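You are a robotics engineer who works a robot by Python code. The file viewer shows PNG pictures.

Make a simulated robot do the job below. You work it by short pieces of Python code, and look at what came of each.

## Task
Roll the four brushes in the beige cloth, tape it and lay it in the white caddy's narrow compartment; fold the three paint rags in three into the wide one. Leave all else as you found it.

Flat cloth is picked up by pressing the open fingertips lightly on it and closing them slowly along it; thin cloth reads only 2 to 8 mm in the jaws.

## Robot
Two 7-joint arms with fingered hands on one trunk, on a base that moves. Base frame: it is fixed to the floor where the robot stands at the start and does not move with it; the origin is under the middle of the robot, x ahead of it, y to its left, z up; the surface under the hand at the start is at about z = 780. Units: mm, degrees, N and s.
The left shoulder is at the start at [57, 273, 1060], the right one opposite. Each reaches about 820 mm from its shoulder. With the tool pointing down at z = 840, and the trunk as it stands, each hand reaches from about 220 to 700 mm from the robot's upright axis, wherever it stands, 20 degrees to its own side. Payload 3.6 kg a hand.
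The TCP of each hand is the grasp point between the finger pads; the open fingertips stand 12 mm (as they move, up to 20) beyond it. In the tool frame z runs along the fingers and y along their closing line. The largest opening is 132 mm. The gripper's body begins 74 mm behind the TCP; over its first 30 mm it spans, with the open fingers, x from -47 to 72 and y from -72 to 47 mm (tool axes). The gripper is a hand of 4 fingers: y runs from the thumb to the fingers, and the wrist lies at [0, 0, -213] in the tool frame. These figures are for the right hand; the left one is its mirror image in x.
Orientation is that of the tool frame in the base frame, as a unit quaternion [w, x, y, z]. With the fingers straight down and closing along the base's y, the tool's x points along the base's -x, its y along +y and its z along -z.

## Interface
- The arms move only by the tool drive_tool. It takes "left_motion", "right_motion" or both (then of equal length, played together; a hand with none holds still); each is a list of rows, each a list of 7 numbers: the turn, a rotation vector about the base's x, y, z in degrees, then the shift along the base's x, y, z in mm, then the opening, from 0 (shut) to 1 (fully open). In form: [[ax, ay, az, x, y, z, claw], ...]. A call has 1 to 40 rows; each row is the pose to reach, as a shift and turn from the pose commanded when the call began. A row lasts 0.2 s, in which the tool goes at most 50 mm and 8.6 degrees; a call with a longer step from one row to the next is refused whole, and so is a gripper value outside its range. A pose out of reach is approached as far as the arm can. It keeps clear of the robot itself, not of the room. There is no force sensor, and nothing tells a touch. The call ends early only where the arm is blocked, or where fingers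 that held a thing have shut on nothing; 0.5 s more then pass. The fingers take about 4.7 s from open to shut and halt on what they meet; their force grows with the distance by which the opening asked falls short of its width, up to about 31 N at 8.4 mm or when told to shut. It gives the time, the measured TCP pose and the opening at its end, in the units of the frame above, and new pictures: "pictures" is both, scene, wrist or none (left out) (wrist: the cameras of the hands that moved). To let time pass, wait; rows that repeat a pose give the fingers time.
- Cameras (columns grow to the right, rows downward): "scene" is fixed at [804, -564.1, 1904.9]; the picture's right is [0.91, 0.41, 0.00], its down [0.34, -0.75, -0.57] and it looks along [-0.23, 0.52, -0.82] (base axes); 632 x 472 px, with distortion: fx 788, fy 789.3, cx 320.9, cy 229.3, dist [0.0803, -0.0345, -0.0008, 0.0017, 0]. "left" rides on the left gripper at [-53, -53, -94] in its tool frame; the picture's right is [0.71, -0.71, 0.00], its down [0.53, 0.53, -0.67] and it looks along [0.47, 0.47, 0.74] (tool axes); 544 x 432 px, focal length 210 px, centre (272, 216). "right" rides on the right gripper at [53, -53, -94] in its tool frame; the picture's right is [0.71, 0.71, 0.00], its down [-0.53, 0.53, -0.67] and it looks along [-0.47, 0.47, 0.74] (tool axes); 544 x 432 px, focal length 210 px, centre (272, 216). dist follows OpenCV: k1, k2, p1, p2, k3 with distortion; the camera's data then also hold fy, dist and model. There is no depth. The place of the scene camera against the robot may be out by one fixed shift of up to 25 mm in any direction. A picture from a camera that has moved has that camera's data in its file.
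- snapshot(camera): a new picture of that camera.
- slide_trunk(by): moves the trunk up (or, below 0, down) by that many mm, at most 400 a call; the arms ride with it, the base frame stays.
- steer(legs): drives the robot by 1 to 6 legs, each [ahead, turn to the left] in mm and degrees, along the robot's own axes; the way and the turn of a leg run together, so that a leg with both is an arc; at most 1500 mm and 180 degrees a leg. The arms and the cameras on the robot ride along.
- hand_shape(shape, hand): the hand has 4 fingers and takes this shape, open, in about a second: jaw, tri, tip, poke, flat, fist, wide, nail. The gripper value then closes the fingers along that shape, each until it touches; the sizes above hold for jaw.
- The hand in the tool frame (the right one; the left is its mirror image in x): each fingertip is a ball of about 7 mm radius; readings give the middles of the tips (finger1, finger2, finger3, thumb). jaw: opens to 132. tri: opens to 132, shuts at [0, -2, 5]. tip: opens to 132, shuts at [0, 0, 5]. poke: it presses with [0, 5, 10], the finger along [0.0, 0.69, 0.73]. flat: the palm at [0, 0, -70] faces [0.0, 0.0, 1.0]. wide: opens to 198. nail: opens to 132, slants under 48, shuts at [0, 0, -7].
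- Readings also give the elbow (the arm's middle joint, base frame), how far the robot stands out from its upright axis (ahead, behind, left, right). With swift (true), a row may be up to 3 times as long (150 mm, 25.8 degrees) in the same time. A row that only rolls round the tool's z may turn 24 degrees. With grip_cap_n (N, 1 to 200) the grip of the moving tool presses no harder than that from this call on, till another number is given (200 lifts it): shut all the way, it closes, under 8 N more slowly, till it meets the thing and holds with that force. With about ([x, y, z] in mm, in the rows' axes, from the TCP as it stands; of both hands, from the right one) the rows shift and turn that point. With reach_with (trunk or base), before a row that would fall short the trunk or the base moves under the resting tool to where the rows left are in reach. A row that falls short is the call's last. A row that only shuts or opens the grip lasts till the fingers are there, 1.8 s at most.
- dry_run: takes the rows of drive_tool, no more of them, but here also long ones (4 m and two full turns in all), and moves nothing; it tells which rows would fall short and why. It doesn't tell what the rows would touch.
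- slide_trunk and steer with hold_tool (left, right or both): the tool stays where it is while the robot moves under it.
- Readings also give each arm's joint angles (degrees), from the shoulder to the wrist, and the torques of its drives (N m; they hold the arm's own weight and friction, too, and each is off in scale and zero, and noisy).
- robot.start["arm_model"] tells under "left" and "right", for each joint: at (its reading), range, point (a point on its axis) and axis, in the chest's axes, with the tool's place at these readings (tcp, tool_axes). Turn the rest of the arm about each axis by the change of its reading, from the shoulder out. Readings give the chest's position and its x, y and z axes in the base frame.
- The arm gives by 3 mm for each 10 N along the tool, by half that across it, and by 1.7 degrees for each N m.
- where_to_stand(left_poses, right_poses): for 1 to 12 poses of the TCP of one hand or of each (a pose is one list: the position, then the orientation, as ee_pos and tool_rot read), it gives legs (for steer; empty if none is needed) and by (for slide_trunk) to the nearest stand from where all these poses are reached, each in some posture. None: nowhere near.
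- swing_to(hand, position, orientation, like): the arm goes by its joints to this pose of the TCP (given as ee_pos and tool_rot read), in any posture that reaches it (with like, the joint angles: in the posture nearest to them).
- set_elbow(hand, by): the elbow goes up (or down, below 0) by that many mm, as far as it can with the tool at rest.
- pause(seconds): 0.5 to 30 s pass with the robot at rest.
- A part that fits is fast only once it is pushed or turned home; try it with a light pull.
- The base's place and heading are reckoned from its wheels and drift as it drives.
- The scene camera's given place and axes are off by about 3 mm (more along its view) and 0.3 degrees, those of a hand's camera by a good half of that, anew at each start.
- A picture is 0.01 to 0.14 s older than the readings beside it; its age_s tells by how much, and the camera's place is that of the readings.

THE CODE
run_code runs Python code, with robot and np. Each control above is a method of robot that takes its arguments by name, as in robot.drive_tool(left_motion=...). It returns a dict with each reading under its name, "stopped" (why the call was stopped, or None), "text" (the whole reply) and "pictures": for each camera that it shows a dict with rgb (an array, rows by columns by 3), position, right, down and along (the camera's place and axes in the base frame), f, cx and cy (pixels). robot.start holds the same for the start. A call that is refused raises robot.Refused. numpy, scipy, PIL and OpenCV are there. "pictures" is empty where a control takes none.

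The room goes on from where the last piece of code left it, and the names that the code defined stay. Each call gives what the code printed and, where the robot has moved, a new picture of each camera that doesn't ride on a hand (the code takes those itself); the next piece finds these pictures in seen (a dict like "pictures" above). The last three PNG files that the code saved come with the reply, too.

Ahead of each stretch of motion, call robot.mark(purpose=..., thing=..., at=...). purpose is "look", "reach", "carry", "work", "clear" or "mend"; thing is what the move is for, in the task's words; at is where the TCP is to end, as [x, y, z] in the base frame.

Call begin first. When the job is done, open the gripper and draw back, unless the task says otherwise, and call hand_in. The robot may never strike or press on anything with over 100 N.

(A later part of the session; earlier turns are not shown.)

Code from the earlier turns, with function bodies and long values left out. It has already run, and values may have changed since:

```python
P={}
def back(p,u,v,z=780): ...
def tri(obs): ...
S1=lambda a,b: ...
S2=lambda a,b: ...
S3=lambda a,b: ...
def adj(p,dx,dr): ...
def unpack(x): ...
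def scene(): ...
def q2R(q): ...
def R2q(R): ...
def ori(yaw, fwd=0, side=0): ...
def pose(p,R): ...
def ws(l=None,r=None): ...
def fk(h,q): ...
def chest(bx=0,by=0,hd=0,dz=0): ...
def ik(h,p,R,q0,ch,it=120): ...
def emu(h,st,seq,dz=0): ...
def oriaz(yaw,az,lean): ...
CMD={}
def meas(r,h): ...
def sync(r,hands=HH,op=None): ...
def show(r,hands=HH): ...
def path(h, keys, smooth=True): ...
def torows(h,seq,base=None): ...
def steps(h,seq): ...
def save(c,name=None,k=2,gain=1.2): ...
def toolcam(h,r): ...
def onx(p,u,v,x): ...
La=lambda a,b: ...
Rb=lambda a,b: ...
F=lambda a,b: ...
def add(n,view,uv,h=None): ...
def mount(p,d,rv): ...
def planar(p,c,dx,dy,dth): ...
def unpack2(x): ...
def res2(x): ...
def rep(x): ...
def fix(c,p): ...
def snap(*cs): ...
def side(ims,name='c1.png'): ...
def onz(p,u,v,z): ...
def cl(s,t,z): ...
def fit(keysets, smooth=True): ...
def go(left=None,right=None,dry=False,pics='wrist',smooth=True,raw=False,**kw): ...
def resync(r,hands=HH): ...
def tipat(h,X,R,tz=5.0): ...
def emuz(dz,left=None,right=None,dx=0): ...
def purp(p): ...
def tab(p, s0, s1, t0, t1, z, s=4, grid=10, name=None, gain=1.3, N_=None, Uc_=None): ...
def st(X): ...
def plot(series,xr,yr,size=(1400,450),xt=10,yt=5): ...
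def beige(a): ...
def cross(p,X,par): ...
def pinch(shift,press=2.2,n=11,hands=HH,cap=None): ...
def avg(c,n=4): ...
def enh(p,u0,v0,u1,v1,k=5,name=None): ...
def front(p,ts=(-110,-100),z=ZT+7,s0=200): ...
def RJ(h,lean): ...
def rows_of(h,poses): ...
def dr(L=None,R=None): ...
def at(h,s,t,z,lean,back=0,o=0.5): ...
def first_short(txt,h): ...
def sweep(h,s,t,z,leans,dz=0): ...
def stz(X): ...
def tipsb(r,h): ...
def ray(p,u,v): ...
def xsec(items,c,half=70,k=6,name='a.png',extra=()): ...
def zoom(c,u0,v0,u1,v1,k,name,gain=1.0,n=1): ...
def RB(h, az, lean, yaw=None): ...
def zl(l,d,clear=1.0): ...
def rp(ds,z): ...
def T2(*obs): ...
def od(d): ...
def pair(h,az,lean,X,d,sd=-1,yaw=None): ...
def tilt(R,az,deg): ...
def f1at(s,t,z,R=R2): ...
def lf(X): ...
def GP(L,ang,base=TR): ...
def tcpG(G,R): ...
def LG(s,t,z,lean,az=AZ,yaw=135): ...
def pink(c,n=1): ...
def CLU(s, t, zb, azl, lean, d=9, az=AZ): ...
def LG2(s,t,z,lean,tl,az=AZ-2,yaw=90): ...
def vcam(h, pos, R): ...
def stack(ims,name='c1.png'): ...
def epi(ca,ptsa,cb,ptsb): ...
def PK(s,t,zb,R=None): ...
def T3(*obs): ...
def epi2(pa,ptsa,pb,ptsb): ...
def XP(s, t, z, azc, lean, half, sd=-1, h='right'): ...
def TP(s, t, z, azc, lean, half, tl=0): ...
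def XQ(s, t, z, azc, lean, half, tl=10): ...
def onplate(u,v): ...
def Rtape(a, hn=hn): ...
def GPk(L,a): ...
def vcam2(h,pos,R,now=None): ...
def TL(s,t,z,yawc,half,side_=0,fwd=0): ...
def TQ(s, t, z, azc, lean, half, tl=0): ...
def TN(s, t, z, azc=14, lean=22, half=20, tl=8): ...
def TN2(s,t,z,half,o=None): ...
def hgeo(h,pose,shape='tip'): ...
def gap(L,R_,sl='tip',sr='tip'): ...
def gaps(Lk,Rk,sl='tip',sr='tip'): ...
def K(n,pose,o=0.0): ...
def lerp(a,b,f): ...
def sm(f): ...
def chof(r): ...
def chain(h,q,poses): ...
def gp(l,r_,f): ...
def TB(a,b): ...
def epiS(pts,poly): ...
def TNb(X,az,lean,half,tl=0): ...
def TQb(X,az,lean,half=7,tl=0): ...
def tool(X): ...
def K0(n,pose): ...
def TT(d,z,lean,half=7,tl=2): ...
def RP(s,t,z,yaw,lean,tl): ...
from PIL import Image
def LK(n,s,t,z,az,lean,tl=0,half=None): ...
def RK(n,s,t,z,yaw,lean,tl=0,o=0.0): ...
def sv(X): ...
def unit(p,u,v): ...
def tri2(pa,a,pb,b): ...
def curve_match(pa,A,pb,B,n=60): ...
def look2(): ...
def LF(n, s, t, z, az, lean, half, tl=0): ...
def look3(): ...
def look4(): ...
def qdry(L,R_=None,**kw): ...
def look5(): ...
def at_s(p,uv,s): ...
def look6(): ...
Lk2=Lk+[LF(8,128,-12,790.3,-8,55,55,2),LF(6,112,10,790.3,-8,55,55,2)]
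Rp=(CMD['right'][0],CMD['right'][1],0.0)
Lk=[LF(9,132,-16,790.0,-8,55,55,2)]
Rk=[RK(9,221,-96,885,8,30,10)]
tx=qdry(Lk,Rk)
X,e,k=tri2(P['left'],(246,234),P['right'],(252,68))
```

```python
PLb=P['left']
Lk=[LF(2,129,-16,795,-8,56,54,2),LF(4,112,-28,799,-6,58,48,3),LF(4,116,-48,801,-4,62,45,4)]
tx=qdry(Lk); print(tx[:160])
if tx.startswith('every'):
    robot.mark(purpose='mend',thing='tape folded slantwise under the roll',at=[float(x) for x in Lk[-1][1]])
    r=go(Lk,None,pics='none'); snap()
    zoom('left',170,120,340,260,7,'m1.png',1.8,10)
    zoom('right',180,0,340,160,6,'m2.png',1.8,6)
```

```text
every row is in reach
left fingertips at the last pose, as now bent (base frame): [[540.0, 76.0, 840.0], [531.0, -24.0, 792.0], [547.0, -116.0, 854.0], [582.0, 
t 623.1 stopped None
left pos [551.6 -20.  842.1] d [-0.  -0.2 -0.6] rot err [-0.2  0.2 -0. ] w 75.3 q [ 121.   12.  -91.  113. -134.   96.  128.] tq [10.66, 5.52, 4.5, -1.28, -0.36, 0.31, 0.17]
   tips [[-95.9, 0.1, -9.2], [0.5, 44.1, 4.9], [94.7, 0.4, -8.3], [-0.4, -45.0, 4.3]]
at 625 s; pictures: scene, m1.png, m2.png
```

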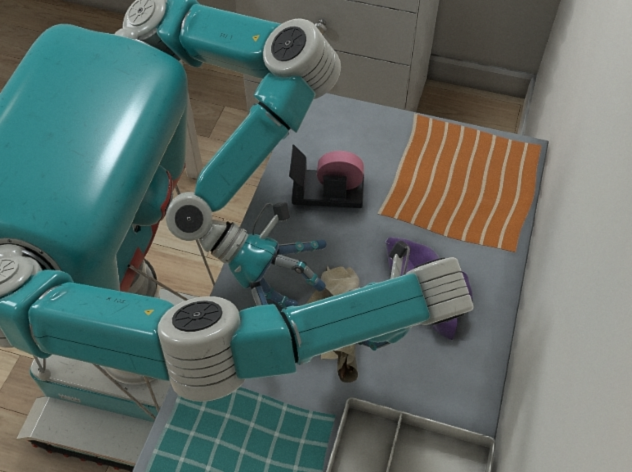

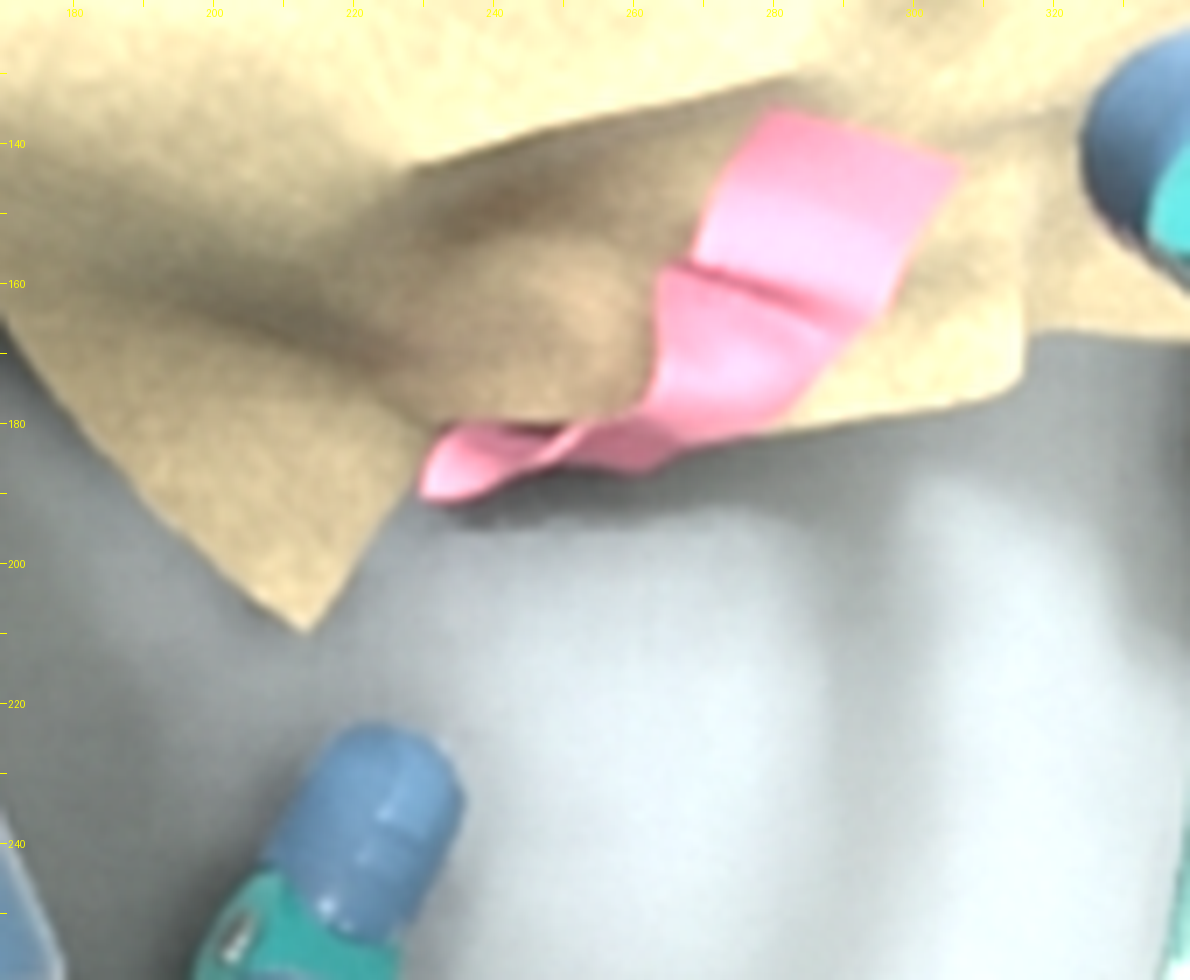

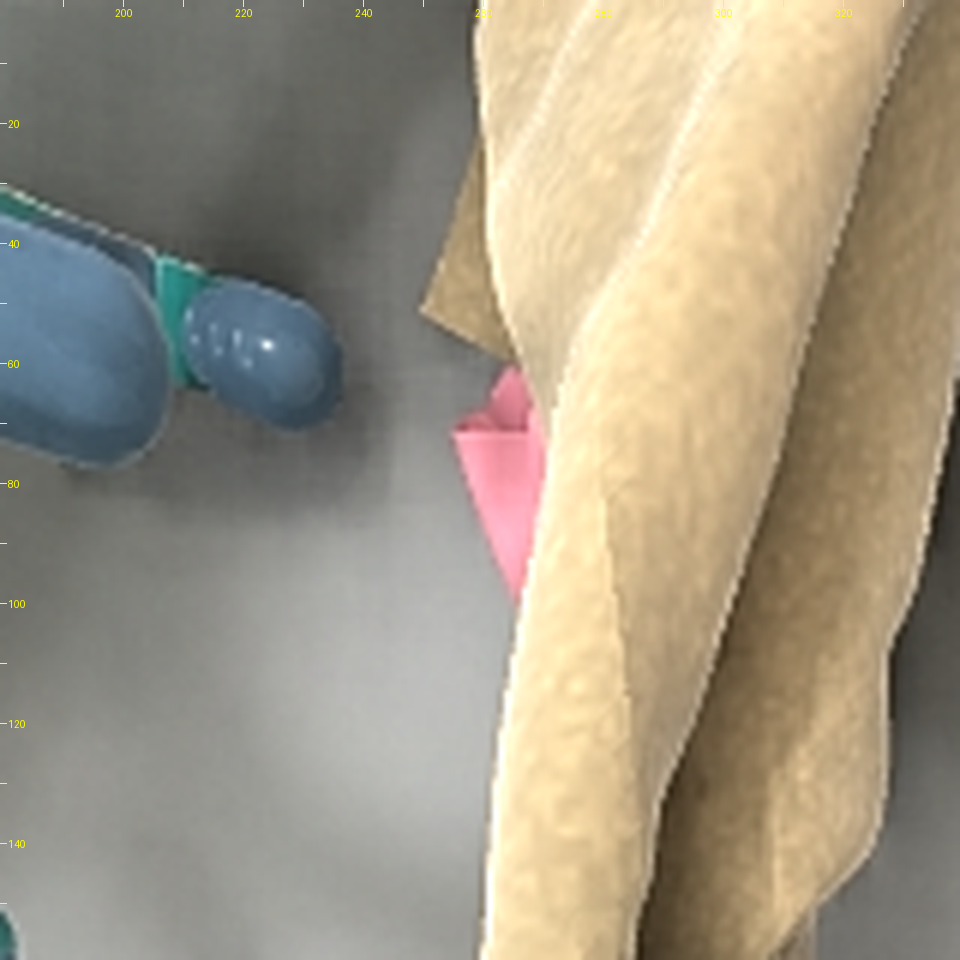

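```python
for nm,a,b in (('c2L',(261,178),(255,71)),('c2Lb',(252,180),(255,71)),('tip',(229,190),(265,60)),('mid',(247,185),(261,68)),('corner',(213,210),(249,51)),('c2R',(279,181),(266,101)),('c2Rb',(263,186),(266,101))):
    X,e,k=tri2(P['left'],a,P['right'],b); print(nm,sv(X),round(e,1))
for nm,a,b in (('tip',(246,234),(229,190)),('c2L',(281,229),(261,178)),('c2Lb',(281,229),(252,180)),('endR',(323,194),(307,143)),('c1L',(279,211),(264,158)),('tip2',(247,221),(235,180))):
    X,e,k=tri2(PLb,a,P['left'],b); print('LL',nm,sv(X),round(e,1))
for nm,uv in dict(hemL=(231,181),hemM=(260,178),hemR=(280,181),bulge=(314,175),low=(262,187),endL=(279,135),endR=(307,143)).items():
    print(nm,[sv(back(P['left'],*uv,z))[:2] for z in (786,795,805,815,828,842)])
zoom('left',220,150,310,205,13,'m1.png',1.7,16)
zoom('right',240,45,285,110,14,'m2.png',1.8,12)
```

```text
c2L (157.7, -45.0, 821.0) 0.6
c2Lb (155.1, -43.8, 815.8) 2.9
tip (149.2, -37.9, 795.7) 0.8
mid (154.3, -43.3, 808.3) 1.3
corner (130.5, -34.7, 792.4) 0.3
c2R (168.7, -62.5, 817.5) 1.3
c2Rb (163.7, -61.5, 805.7) 5.4
LL tip (147.3, -35.2, 796.0) 6.0
LL c2L (155.2, -42.7, 823.1) 2.6
LL c2Lb (154.6, -42.3, 819.0) 3.5
LL endR (184.2, -51.8, 845.4) 5.2
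LL c1L (165.0, -35.2, 827.3) 5.8
LL tip2 (157.7, -35.3, 793.8) 9.5
hemL [(161.9, -40.8), (156.8, -37.2), (151.0, -33.1), (145.3, -29.0), (137.8, -23.6), (129.8, -17.9)]
hemM [(182.2, -64.9), (175.7, -59.6), (168.6, -53.9), (161.4, -48.1), (152.1, -40.6), (142.1, -32.5)]
hemR [(194.6, -87.3), (187.3, -80.6), (179.3, -73.3), (171.3, -65.9), (160.9, -56.4), (149.6, -46.1)]
bulge [(234.6, -131.8), (224.9, -122.3), (214.0, -111.9), (203.2, -101.4), (189.1, -87.8), (174.0, -73.2)]
low [(175.8, -70.2), (169.8, -64.6), (163.0, -58.5), (156.3, -52.3), (147.6, -44.3), (138.2, -35.7)]
endL [(238.8, -67.5), (228.8, -62.2), (217.7, -56.2), (206.6, -50.2), (192.1, -42.5), (176.5, -34.1)]
endR [(263.4, -106.9), (251.9, -99.0), (239.0, -90.3), (226.2, -81.6), (209.5, -70.3), (191.5, -58.0)]
at 629 s; pictures: m1.png, m2.png
```

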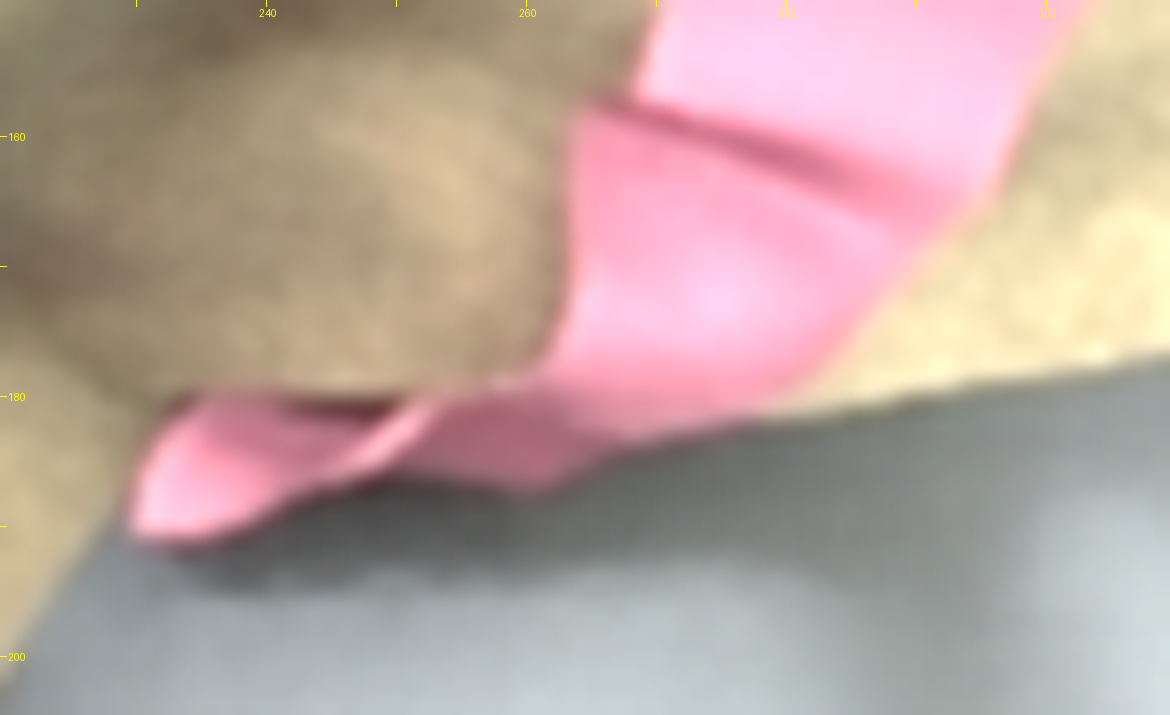

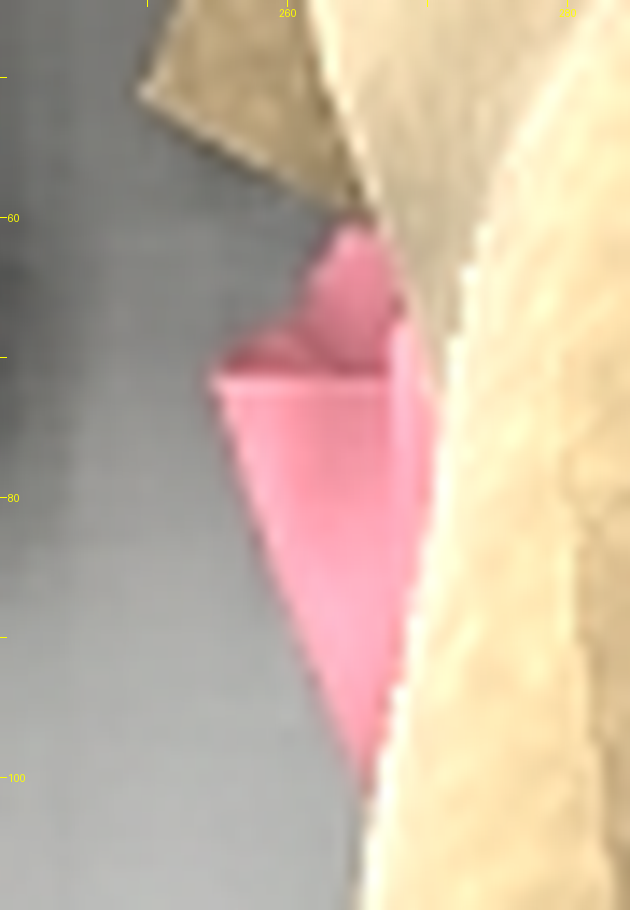

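```python
Lk=[LF(4,126,-30,807,-6,58,48,2),LF(3,139,-23,802,-6,56,50,0),LF(3,140,-23,790.3,-6,56,50,0),LF(9,143,19,790.2,-6,56,50,0)]
tx=qdry(Lk); print(tx[:160])
if tx.startswith('every'):
    robot.mark(purpose='mend',thing='loose corner of the beige cloth in the way of the tape',at=[float(x) for x in Lk[-1][1]])
    r=go(Lk,None,pics='none'); snap()
    zoom('left',130,110,400,310,4,'m1.png',1.6,6)
    zoom('right',180,0,340,160,6,'m2.png',1.8,6)
```

```text
every row is in reach
left fingertips at the last pose, as now bent (base frame): [[570.0, 142.0, 839.0], [558.0, 46.0, 794.0], [572.0, -49.0, 838.0], [608.0, 4
t 633.1 stopped None
left pos [578.9  45.5 835.2] d [ 0.7 -0.8  1. ] rot err [-0.3 -0.2 -0.1] w 84.2 q [ 118.   25.  -93.  119. -134.   87.  119.] tq [10.23, 3.62, 2.79, -0.64, 0.55, 0.2, 0.05]
   tips [[-95.9, 0.1, -9.2], [0.0, 47.6, 5.4], [95.5, 0.2, -9.2], [0.3, -49.7, 4.6]]
at 633 s; pictures: scene, m1.png, m2.png
```

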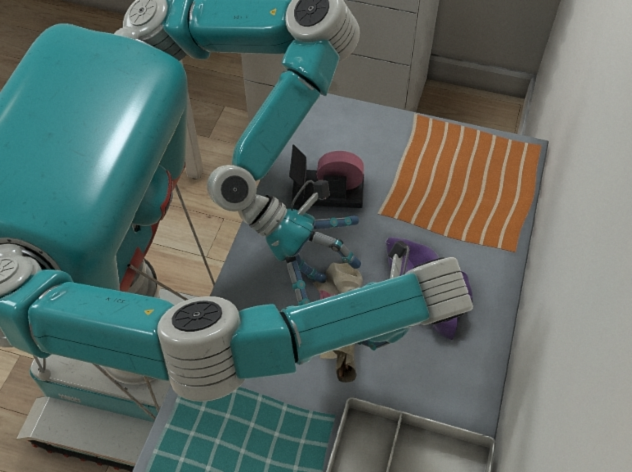

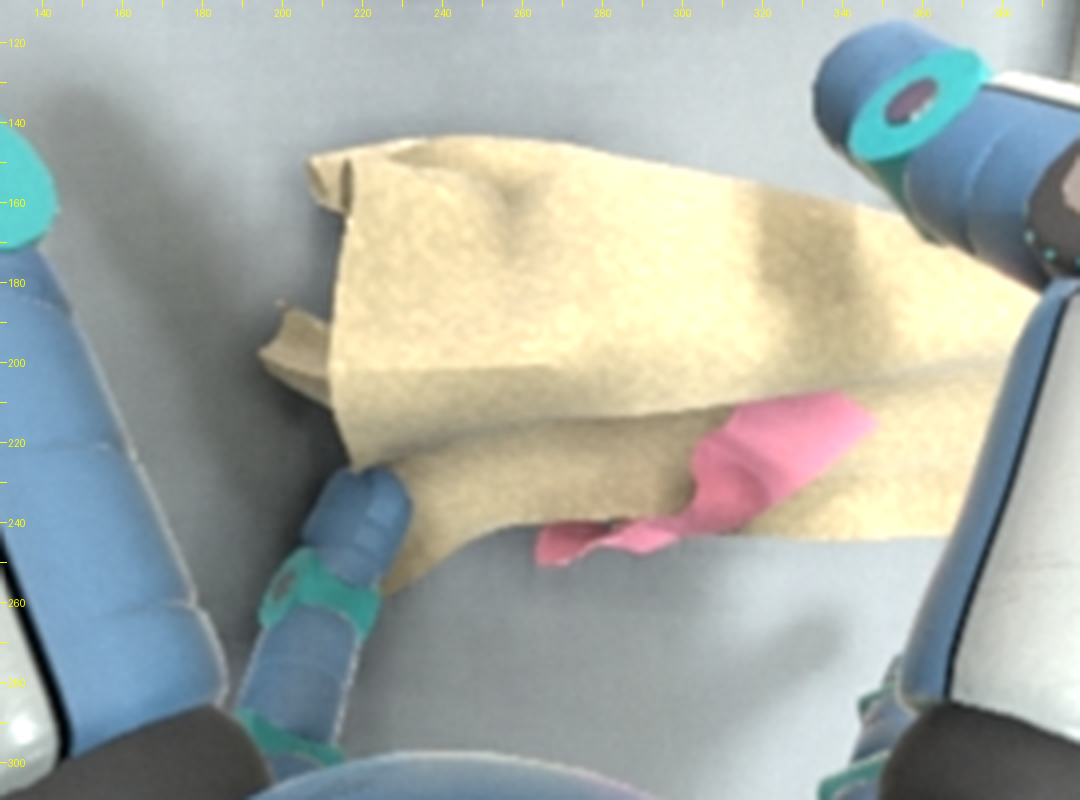

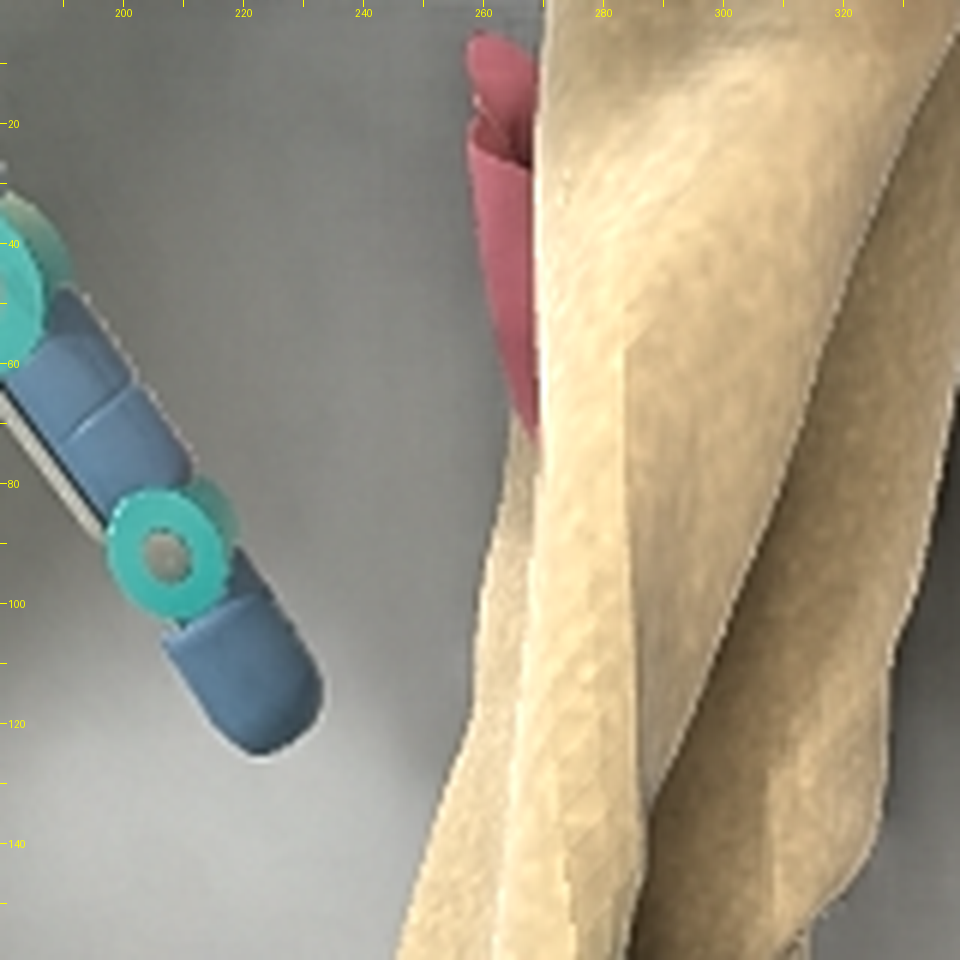

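```python
zoom('left',250,195,360,265,11,'m1.png',1.5,16)
zoom('right',245,0,285,85,12,'m2.png',1.9,12)
zoom('scene',305,255,365,315,16,'m3.png',1.5,12)
for nm,a,b in (('tip',(264,249),(259,5)),('c2',(299,238),(258,22)),('c2b',(290,239),(258,22)),('R',(312,243),(266,68)),('R2',(322,236),(269,76))):
    X,e,k=tri2(P['left'],a,P['right'],b); print(nm,sv(X),round(e,1))
curve_match(P['right'],[(265,70),(260,95),(258,120),(250,142)],P['left'],[(255,241),(312,243),(340,244),(365,243),(420,240)])
```

```text
tip (146.2, -7.4, 808.3) 1.7
c2 (159.7, -18.1, 827.5) 1.0
c2b (157.1, -16.8, 821.9) 3.5
R (164.7, -40.8, 817.8) 0.7
R2 (171.6, -44.2, 823.1) 1.6
(265, 70) (165.6, -42.2, 821.0) 0.2 [317. 243.]
(260, 95) (171.0, -56.6, 831.4) 0.0 [341. 244.]
(258, 120) (177.5, -70.6, 839.8) 0.0 [362. 243.]
(250, 142) (183.7, -81.3, 855.9) 0.0 [391. 242.]
at 633 s; pictures: m1.png, m2.png, m3.png
```

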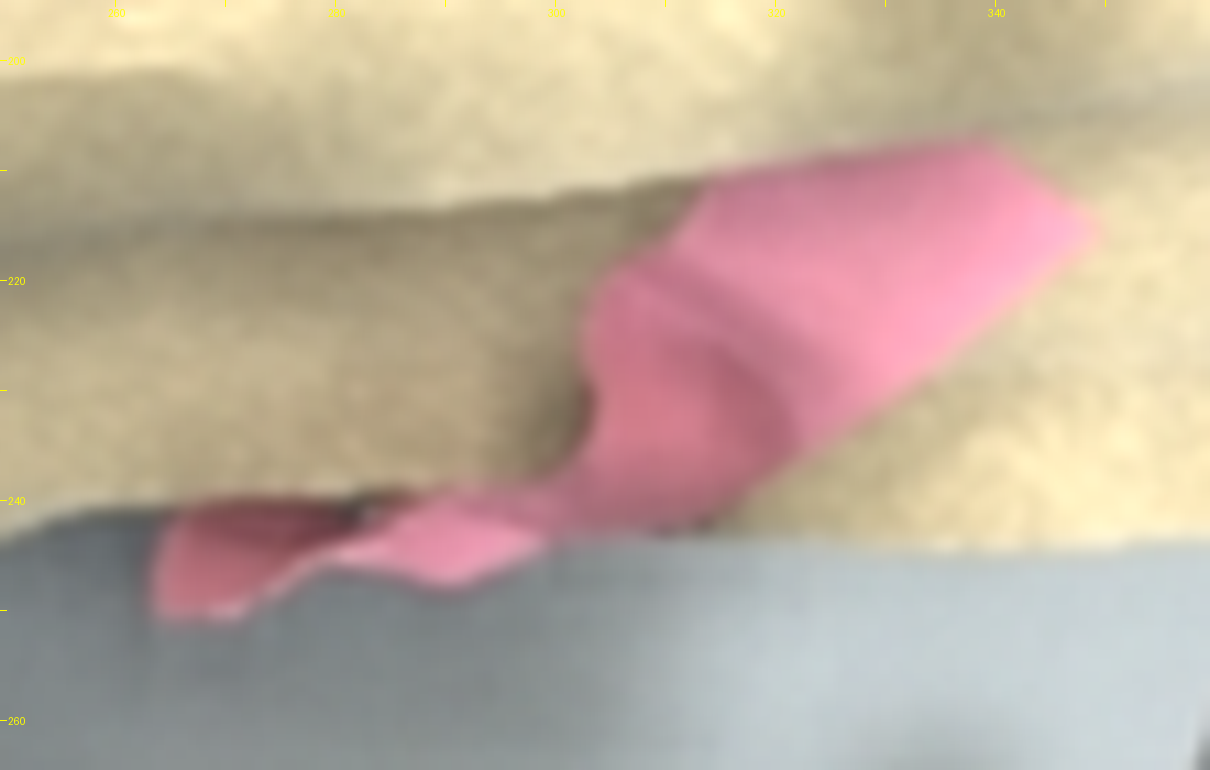

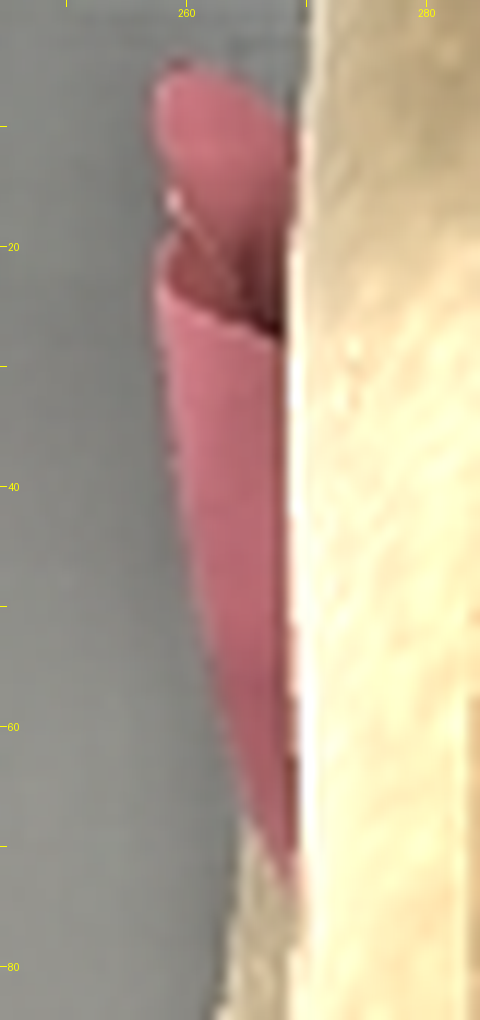

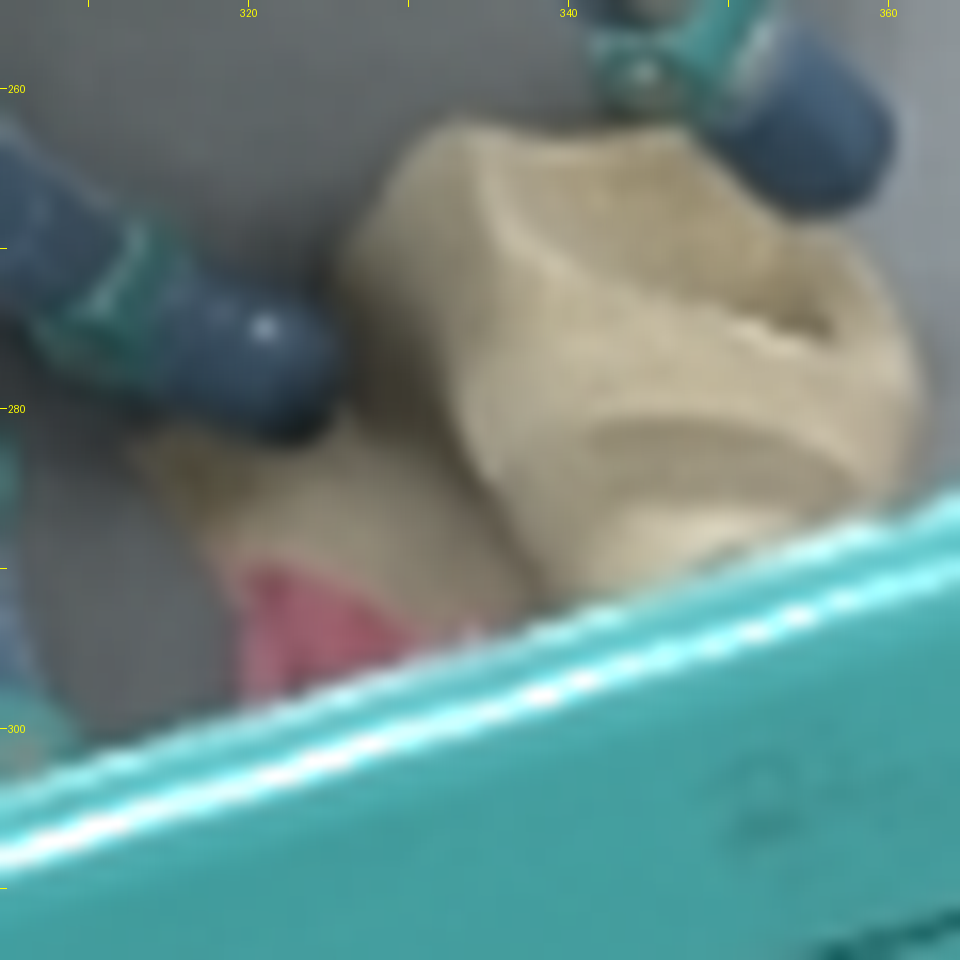

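```python
Lk=[LF(3,140,19,805,-12,56,46,0),LF(8,146,10,822,-50,58,27,0)]
Lk2=Lk+[LF(4,163,-19,818,-50,58,25,0),LF(6,120,0,830,-40,60,7,0)]
Rp=(CMD['right'][0],CMD['right'][1],0.0)
print([round(gap(k[1:],Rp,'tip','jaw')[0],1) for k in Lk2]); print(qdry(Lk2)[:200])
g=hgeo('left',Lk[-1][1:],'tip'); S=np.array([stz(x) for x in g[0]],float); rad=np.array(g[1]) if np.ndim(g[1]) else g[1]
print('low pts near dispenser',[(np.round(s_).tolist()) for s_,r_ in zip(S,np.broadcast_to(rad,len(S))) if s_[1]+r_>145 and s_[2]-r_<890])
tx=qdry(Lk)
if tx.startswith('every'):
    robot.mark(purpose='mend',thing='tape hooked round the hem',at=[float(x) for x in Lk[-1][1]])
    r=go(Lk,None,pics='none'); snap()
    zoom('left',150,90,370,270,5,'m1.png',1.6,8)
    zoom('right',200,0,320,110,8,'m2.png',1.8,6)
```

```text
[70.8, 77.9, 51.1, 113.3]
every row is in reach
left fingertips at the last pose, as now bent (base frame): [[580.0, 109.0, 842.0], [517.0, 36.0, 794.0], [475.0, -50.0, 842.0], [558.0, 9.0, 878.0]]
low pts near dispenser [[63.0, 109.0, 935.0]]
t 635.8 stopped None
left pos [565.8  30.8 846.8] d [ 0.2  0.5 -0.5] rot err [ 0.1  0.2 -0.3] w 38.6 q [ 114.   46.  -96.  127. -149.   41.   90.] tq [11.85, 3.97, 5.17, -0.91, -0.32, 0.13, 0.21]
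   tips [[-92.9, 0.6, -7.0], [-0.5, 20.1, 3.5], [93.0, 0.8, -5.9], [0.3, -24.3, 3.8]]
at 636 s; pictures: scene, m1.png, m2.png
```

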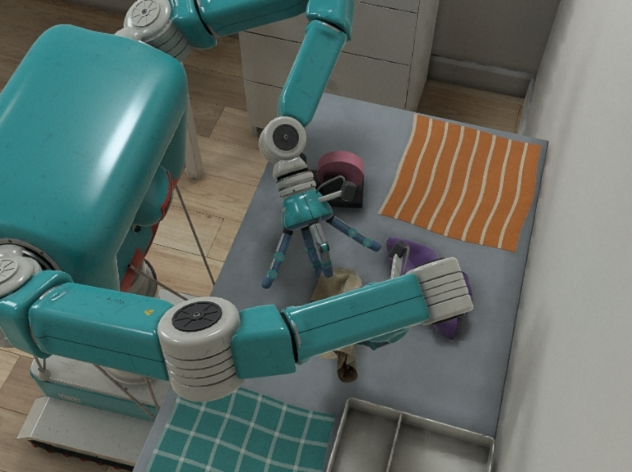

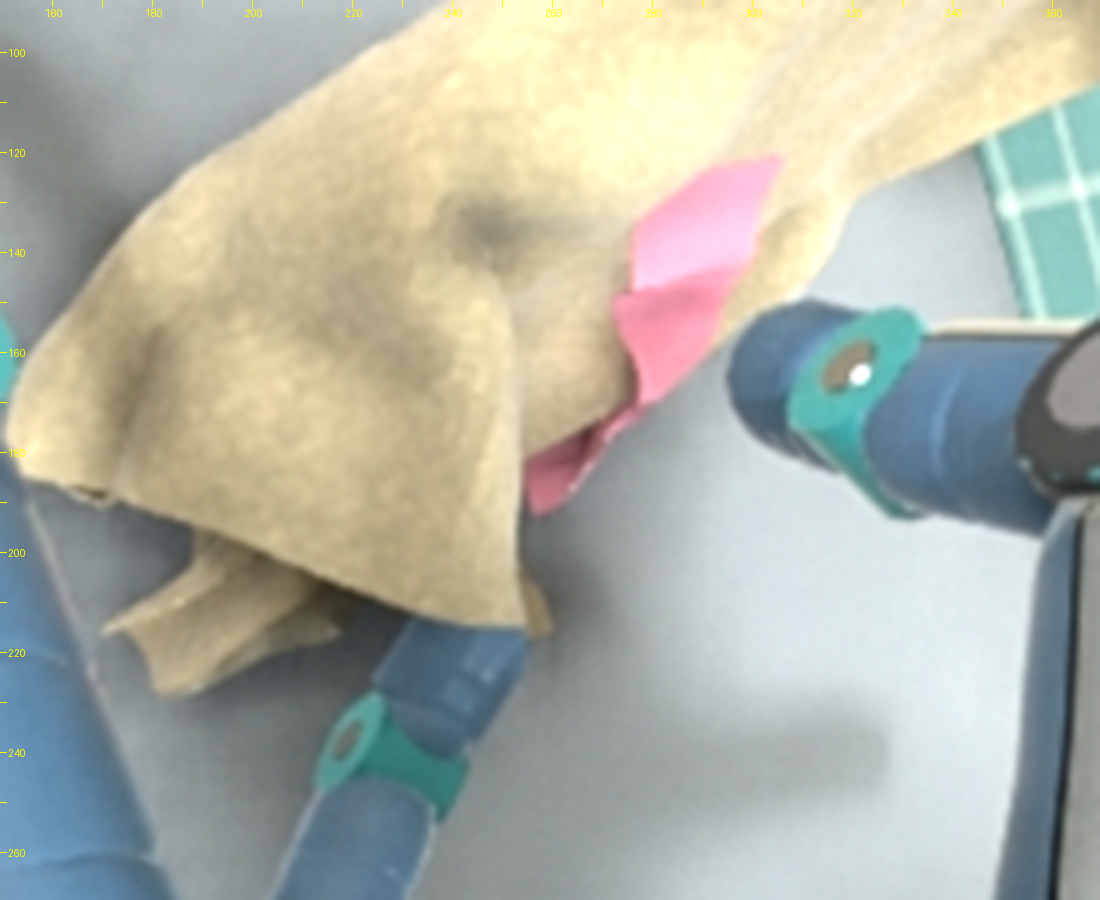

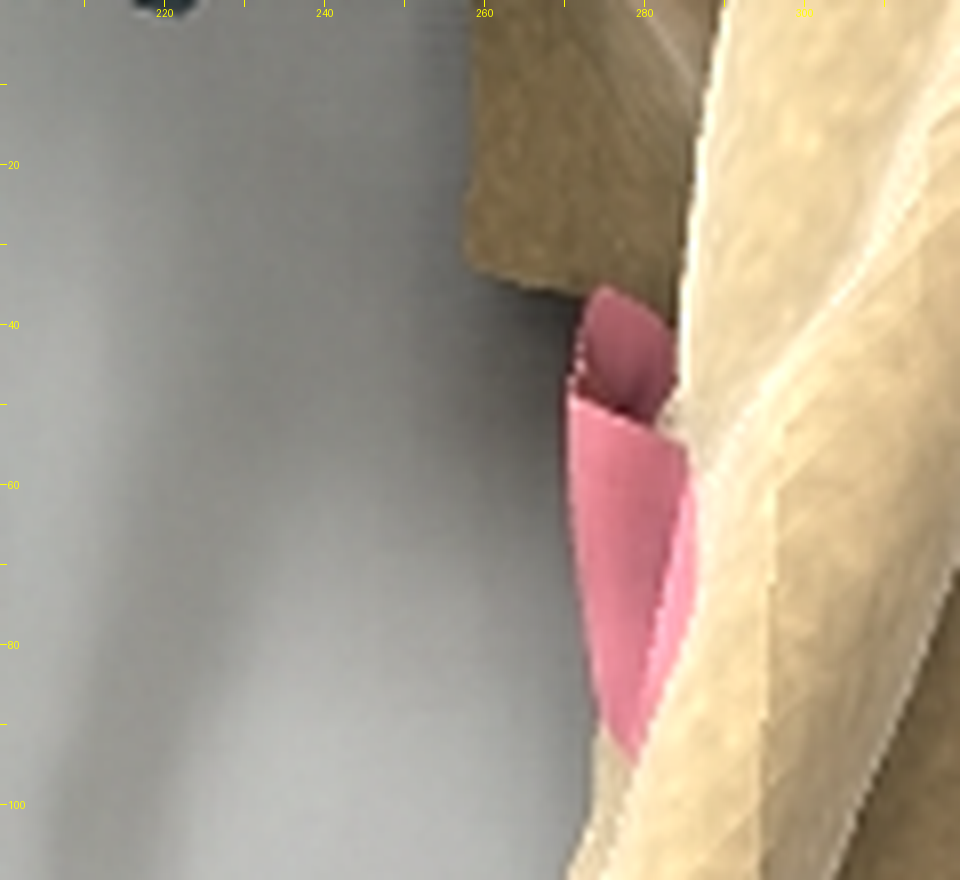

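```python
for nm,a,b in (('tip',(257,192),(275,35)),('c2L',(277,169),(270,49)),('c1L',(273,149),(286,57)),('c1R',(298,143),(279,95)),('c2R',(290,161),(274,88)),('corner',(259,216),(257,31)),('tip2',(255,183),(284,41))):
    X,e,k=tri2(P['left'],a,P['right'],b); print(nm,sv(X),round(e,1))
print(sv(P['left']['position']))
zoom('left',240,110,325,200,12,'m1.png',1.5,16)
zoom('scene',300,250,370,310,14,'m3.png',1.5,10)
```

```text
tip (161.0, -20.7, 803.9) 3.1
c2L (172.0, -29.3, 825.6) 4.1
c1L (185.9, -30.8, 826.8) 5.5
c1R (187.1, -52.6, 830.7) 2.9
c2R (176.6, -50.7, 819.4) 3.6
corner (141.4, -20.1, 797.4) 4.0
tip2 (168.3, -22.7, 802.3) 3.2
(161.2, 76.7, 941.5)
at 636 s; pictures: m1.png, m3.png
```

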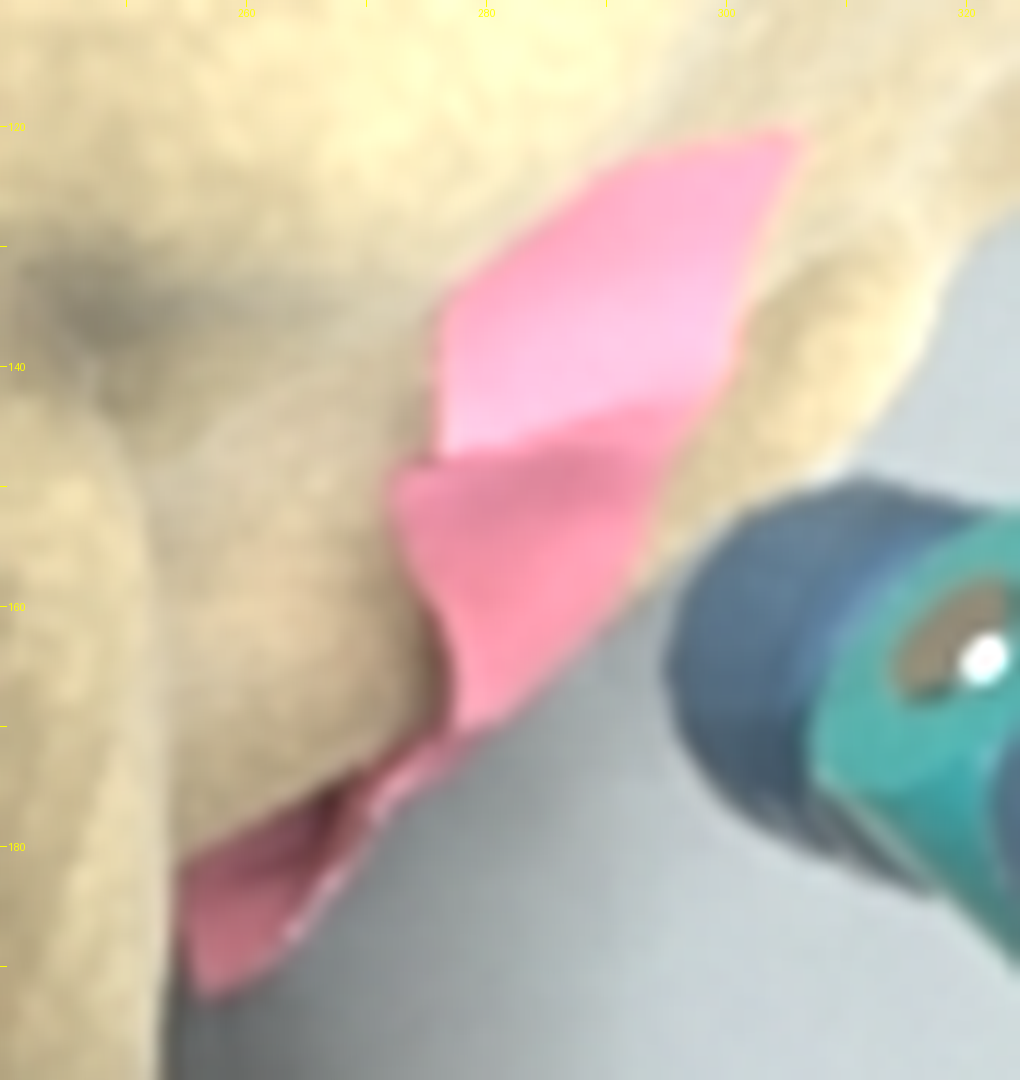

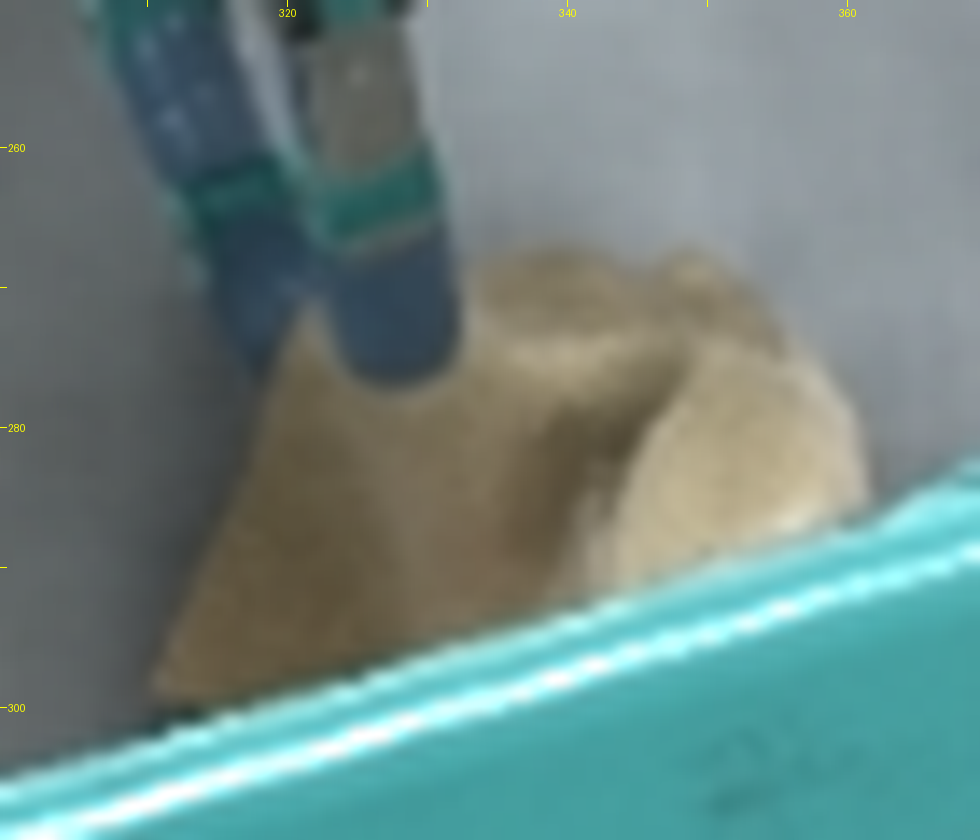

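```python
pL,RL,_=CMD['left']; X=pL+RL.apply([0,20.1,3.5]); print(sv(X))
s0,t0,z0=sv(X)
Lk=[LF(5,s0+2,t0-3,z0-1,-50,58,7,0),LF(2,s0+2,t0-3,z0-1,-50,58,7,0)]
tx=qdry(Lk); print(tx[:50])
Lk2=[LF(10,140,35,828,-50,55,7),LF(8,145,45,824,-50,52,7),LF(8,150,48,822,-50,50,7)]
Rk2=[RK(10,152,-96,858,4,28,6),RK(4,150,-96,841,2,28,3),RK(4,178,-96,828,2,32,0),RK(4,192,-96,808,2,36,0),RK(4,208,-96,802,2,36,0)]
print(qdry(Lk2,Rk2)[:200])
print([round(gap(a[1:],b[1:],'tip','jaw')[0],1) for a,b in ((Lk2[0],Rk2[0]),(Lk2[1],Rk2[1]),(Lk2[1],Rk2[2]),(Lk2[2],Rk2[4]))])
if tx.startswith('every'):
    robot.mark(purpose='reach',thing='left edge of the beige cloth',at=[float(x) for x in Lk[-1][1]])
    r=go(Lk,None,pics='none'); snap()
    zoom('left',150,90,370,270,5,'m1.png',1.6,4)
```

```text
(147.8, 7.8, 828.4)
every row is in reach
left fingertips at the last 
every row is in reach
left fingertips at the last pose, as now bent (base frame): [[619.0, 146.0, 834.0], [549.0, 84.0, 807.0], [492.0, 12.0, 834.0], [574.0, 60.0, 847.0]]
right fingertips at the last
[79.6, 70.9, 84.4, 99.8]
t 639.2 stopped None
left pos [563.   33.3 835.7] d [ 0.7  0.5 -0. ] rot err [ 0.   0.3 -0.1] w 0.0 q [ 112.   46.  -97.  127. -152.   42.   91.] tq [12.45, 2.98, 4.65, -1.01, -0.27, 0.0, 0.12]
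   tips [[-80.4, -0.3, 1.2], [0.5, 5.2, 9.9], [79.8, 0.0, 2.1], [-0.2, -3.2, 6.5]]
at 640 s; pictures: scene, m1.png
```

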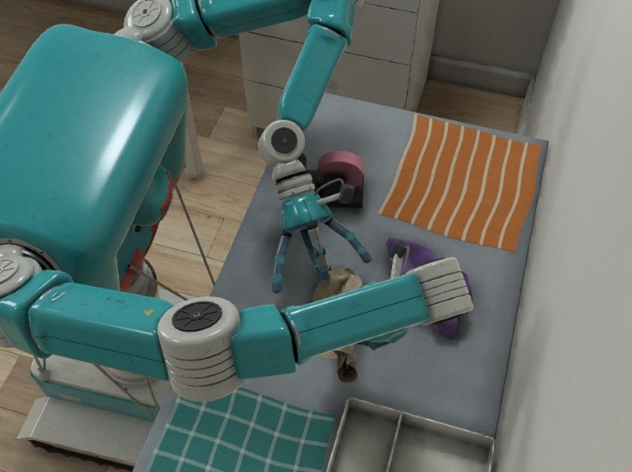

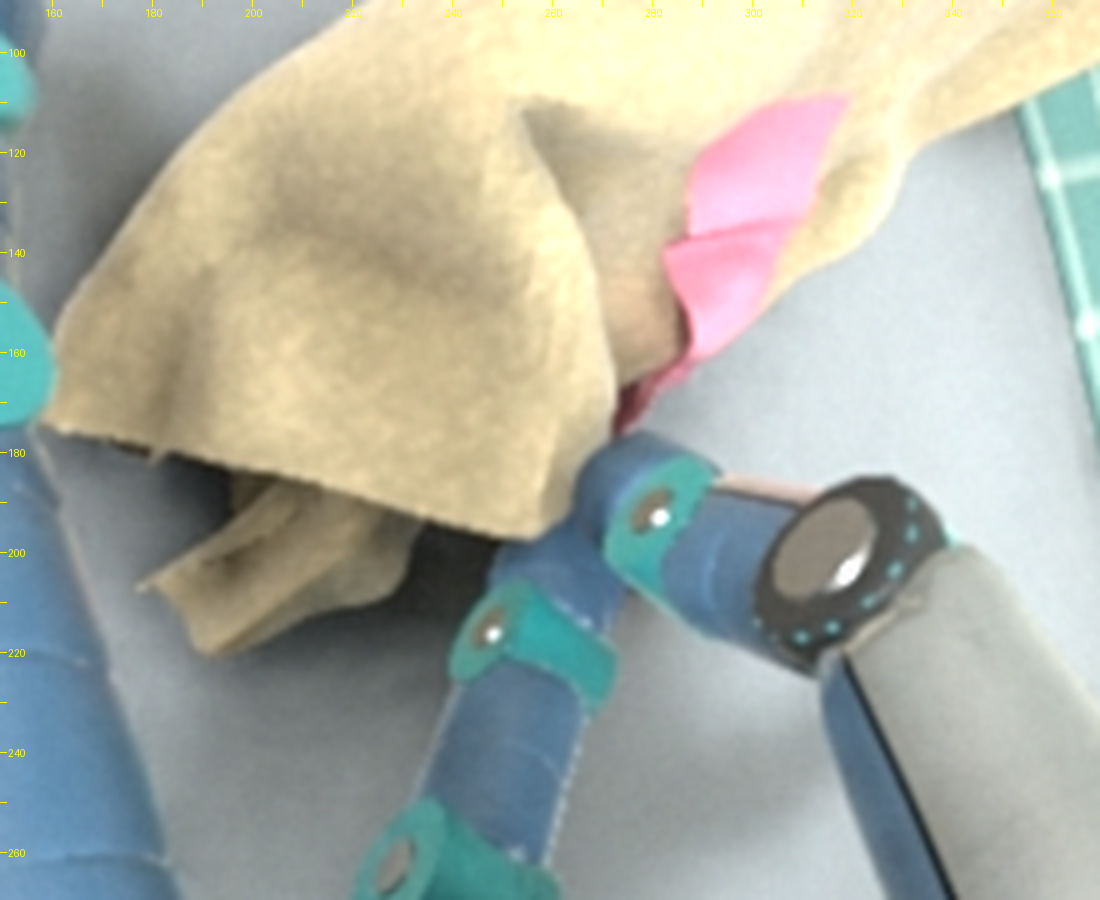

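```python
Lk=[LF(8,122,28,822,-35,52,14),LF(14,120,28,822,-30,50,16)]
Rk=[RK(8,188,-88,843,3,28,4),RK(5,216,-84,829,3,28,0),RK(4,229,-82,809,4,29,0),RK(5,245,-82,802,5,29,0)]
tx=qdry(Lk,Rk); print(tx[:200])
if tx.startswith('every'):
    robot.mark(purpose='work',thing='beige cloth roll, turned so the hem lies on top',at=[float(x) for x in Rk[-1][1]])
    r=go(Lk,Rk,pics='none'); snap()
    Image.fromarray(np.clip(P['left']['rgb']*1.2,0,255).astype(np.uint8)).resize((1088,864),Image.LANCZOS).save('c_left.png')
    zoom('right',60,0,380,260,3,'m2.png',1.5,4)
    zoom('scene',295,240,395,400,7,'m3.png',1.5,6)
```

```text
every row is in reach
left fingertips at the last pose, as now bent (base frame): [[570.0, 117.0, 834.0], [541.0, 48.0, 826.0], [509.0, -20.0, 834.0], [543.0, 47.0, 835.0]]
right fingertips at the las
t 645.9 stopped None
left pos [536.8  50.4 836.5] d [ 0.4  0.6 -0.6] rot err [-0.1 -0.2 -0.3] w 17.6 q [ 119.   39.  -94.  132. -136.   66.  104.] tq [11.83, 3.11, 4.45, -1.35, -0.36, 0.12, 0.1]
   tips [[-96.1, -0.7, -8.9], [-0.4, 14.8, 4.7], [95.5, -0.6, -9.2], [0.5, -14.8, 5.7]]
right pos [667.6 -42.8 803.2] d [1.  0.1 1.2] rot err [ 0.2  0.  -0.1] w 7.0 q [ 110.   27. -103.   42.  135. -106.   77.] tq [20.42, 7.27, 2.25, -1.78, 0.17, -0.09, 0.07]
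   tips [[7.8, 0.3, 3.8], [-0.2, 9.8, 5.0], [-7.0, 0.1, 4.4], [0.1, -9.7, 5.1]]
at 646 s; pictures: scene, c_left.png, m2.png, m3.png
```

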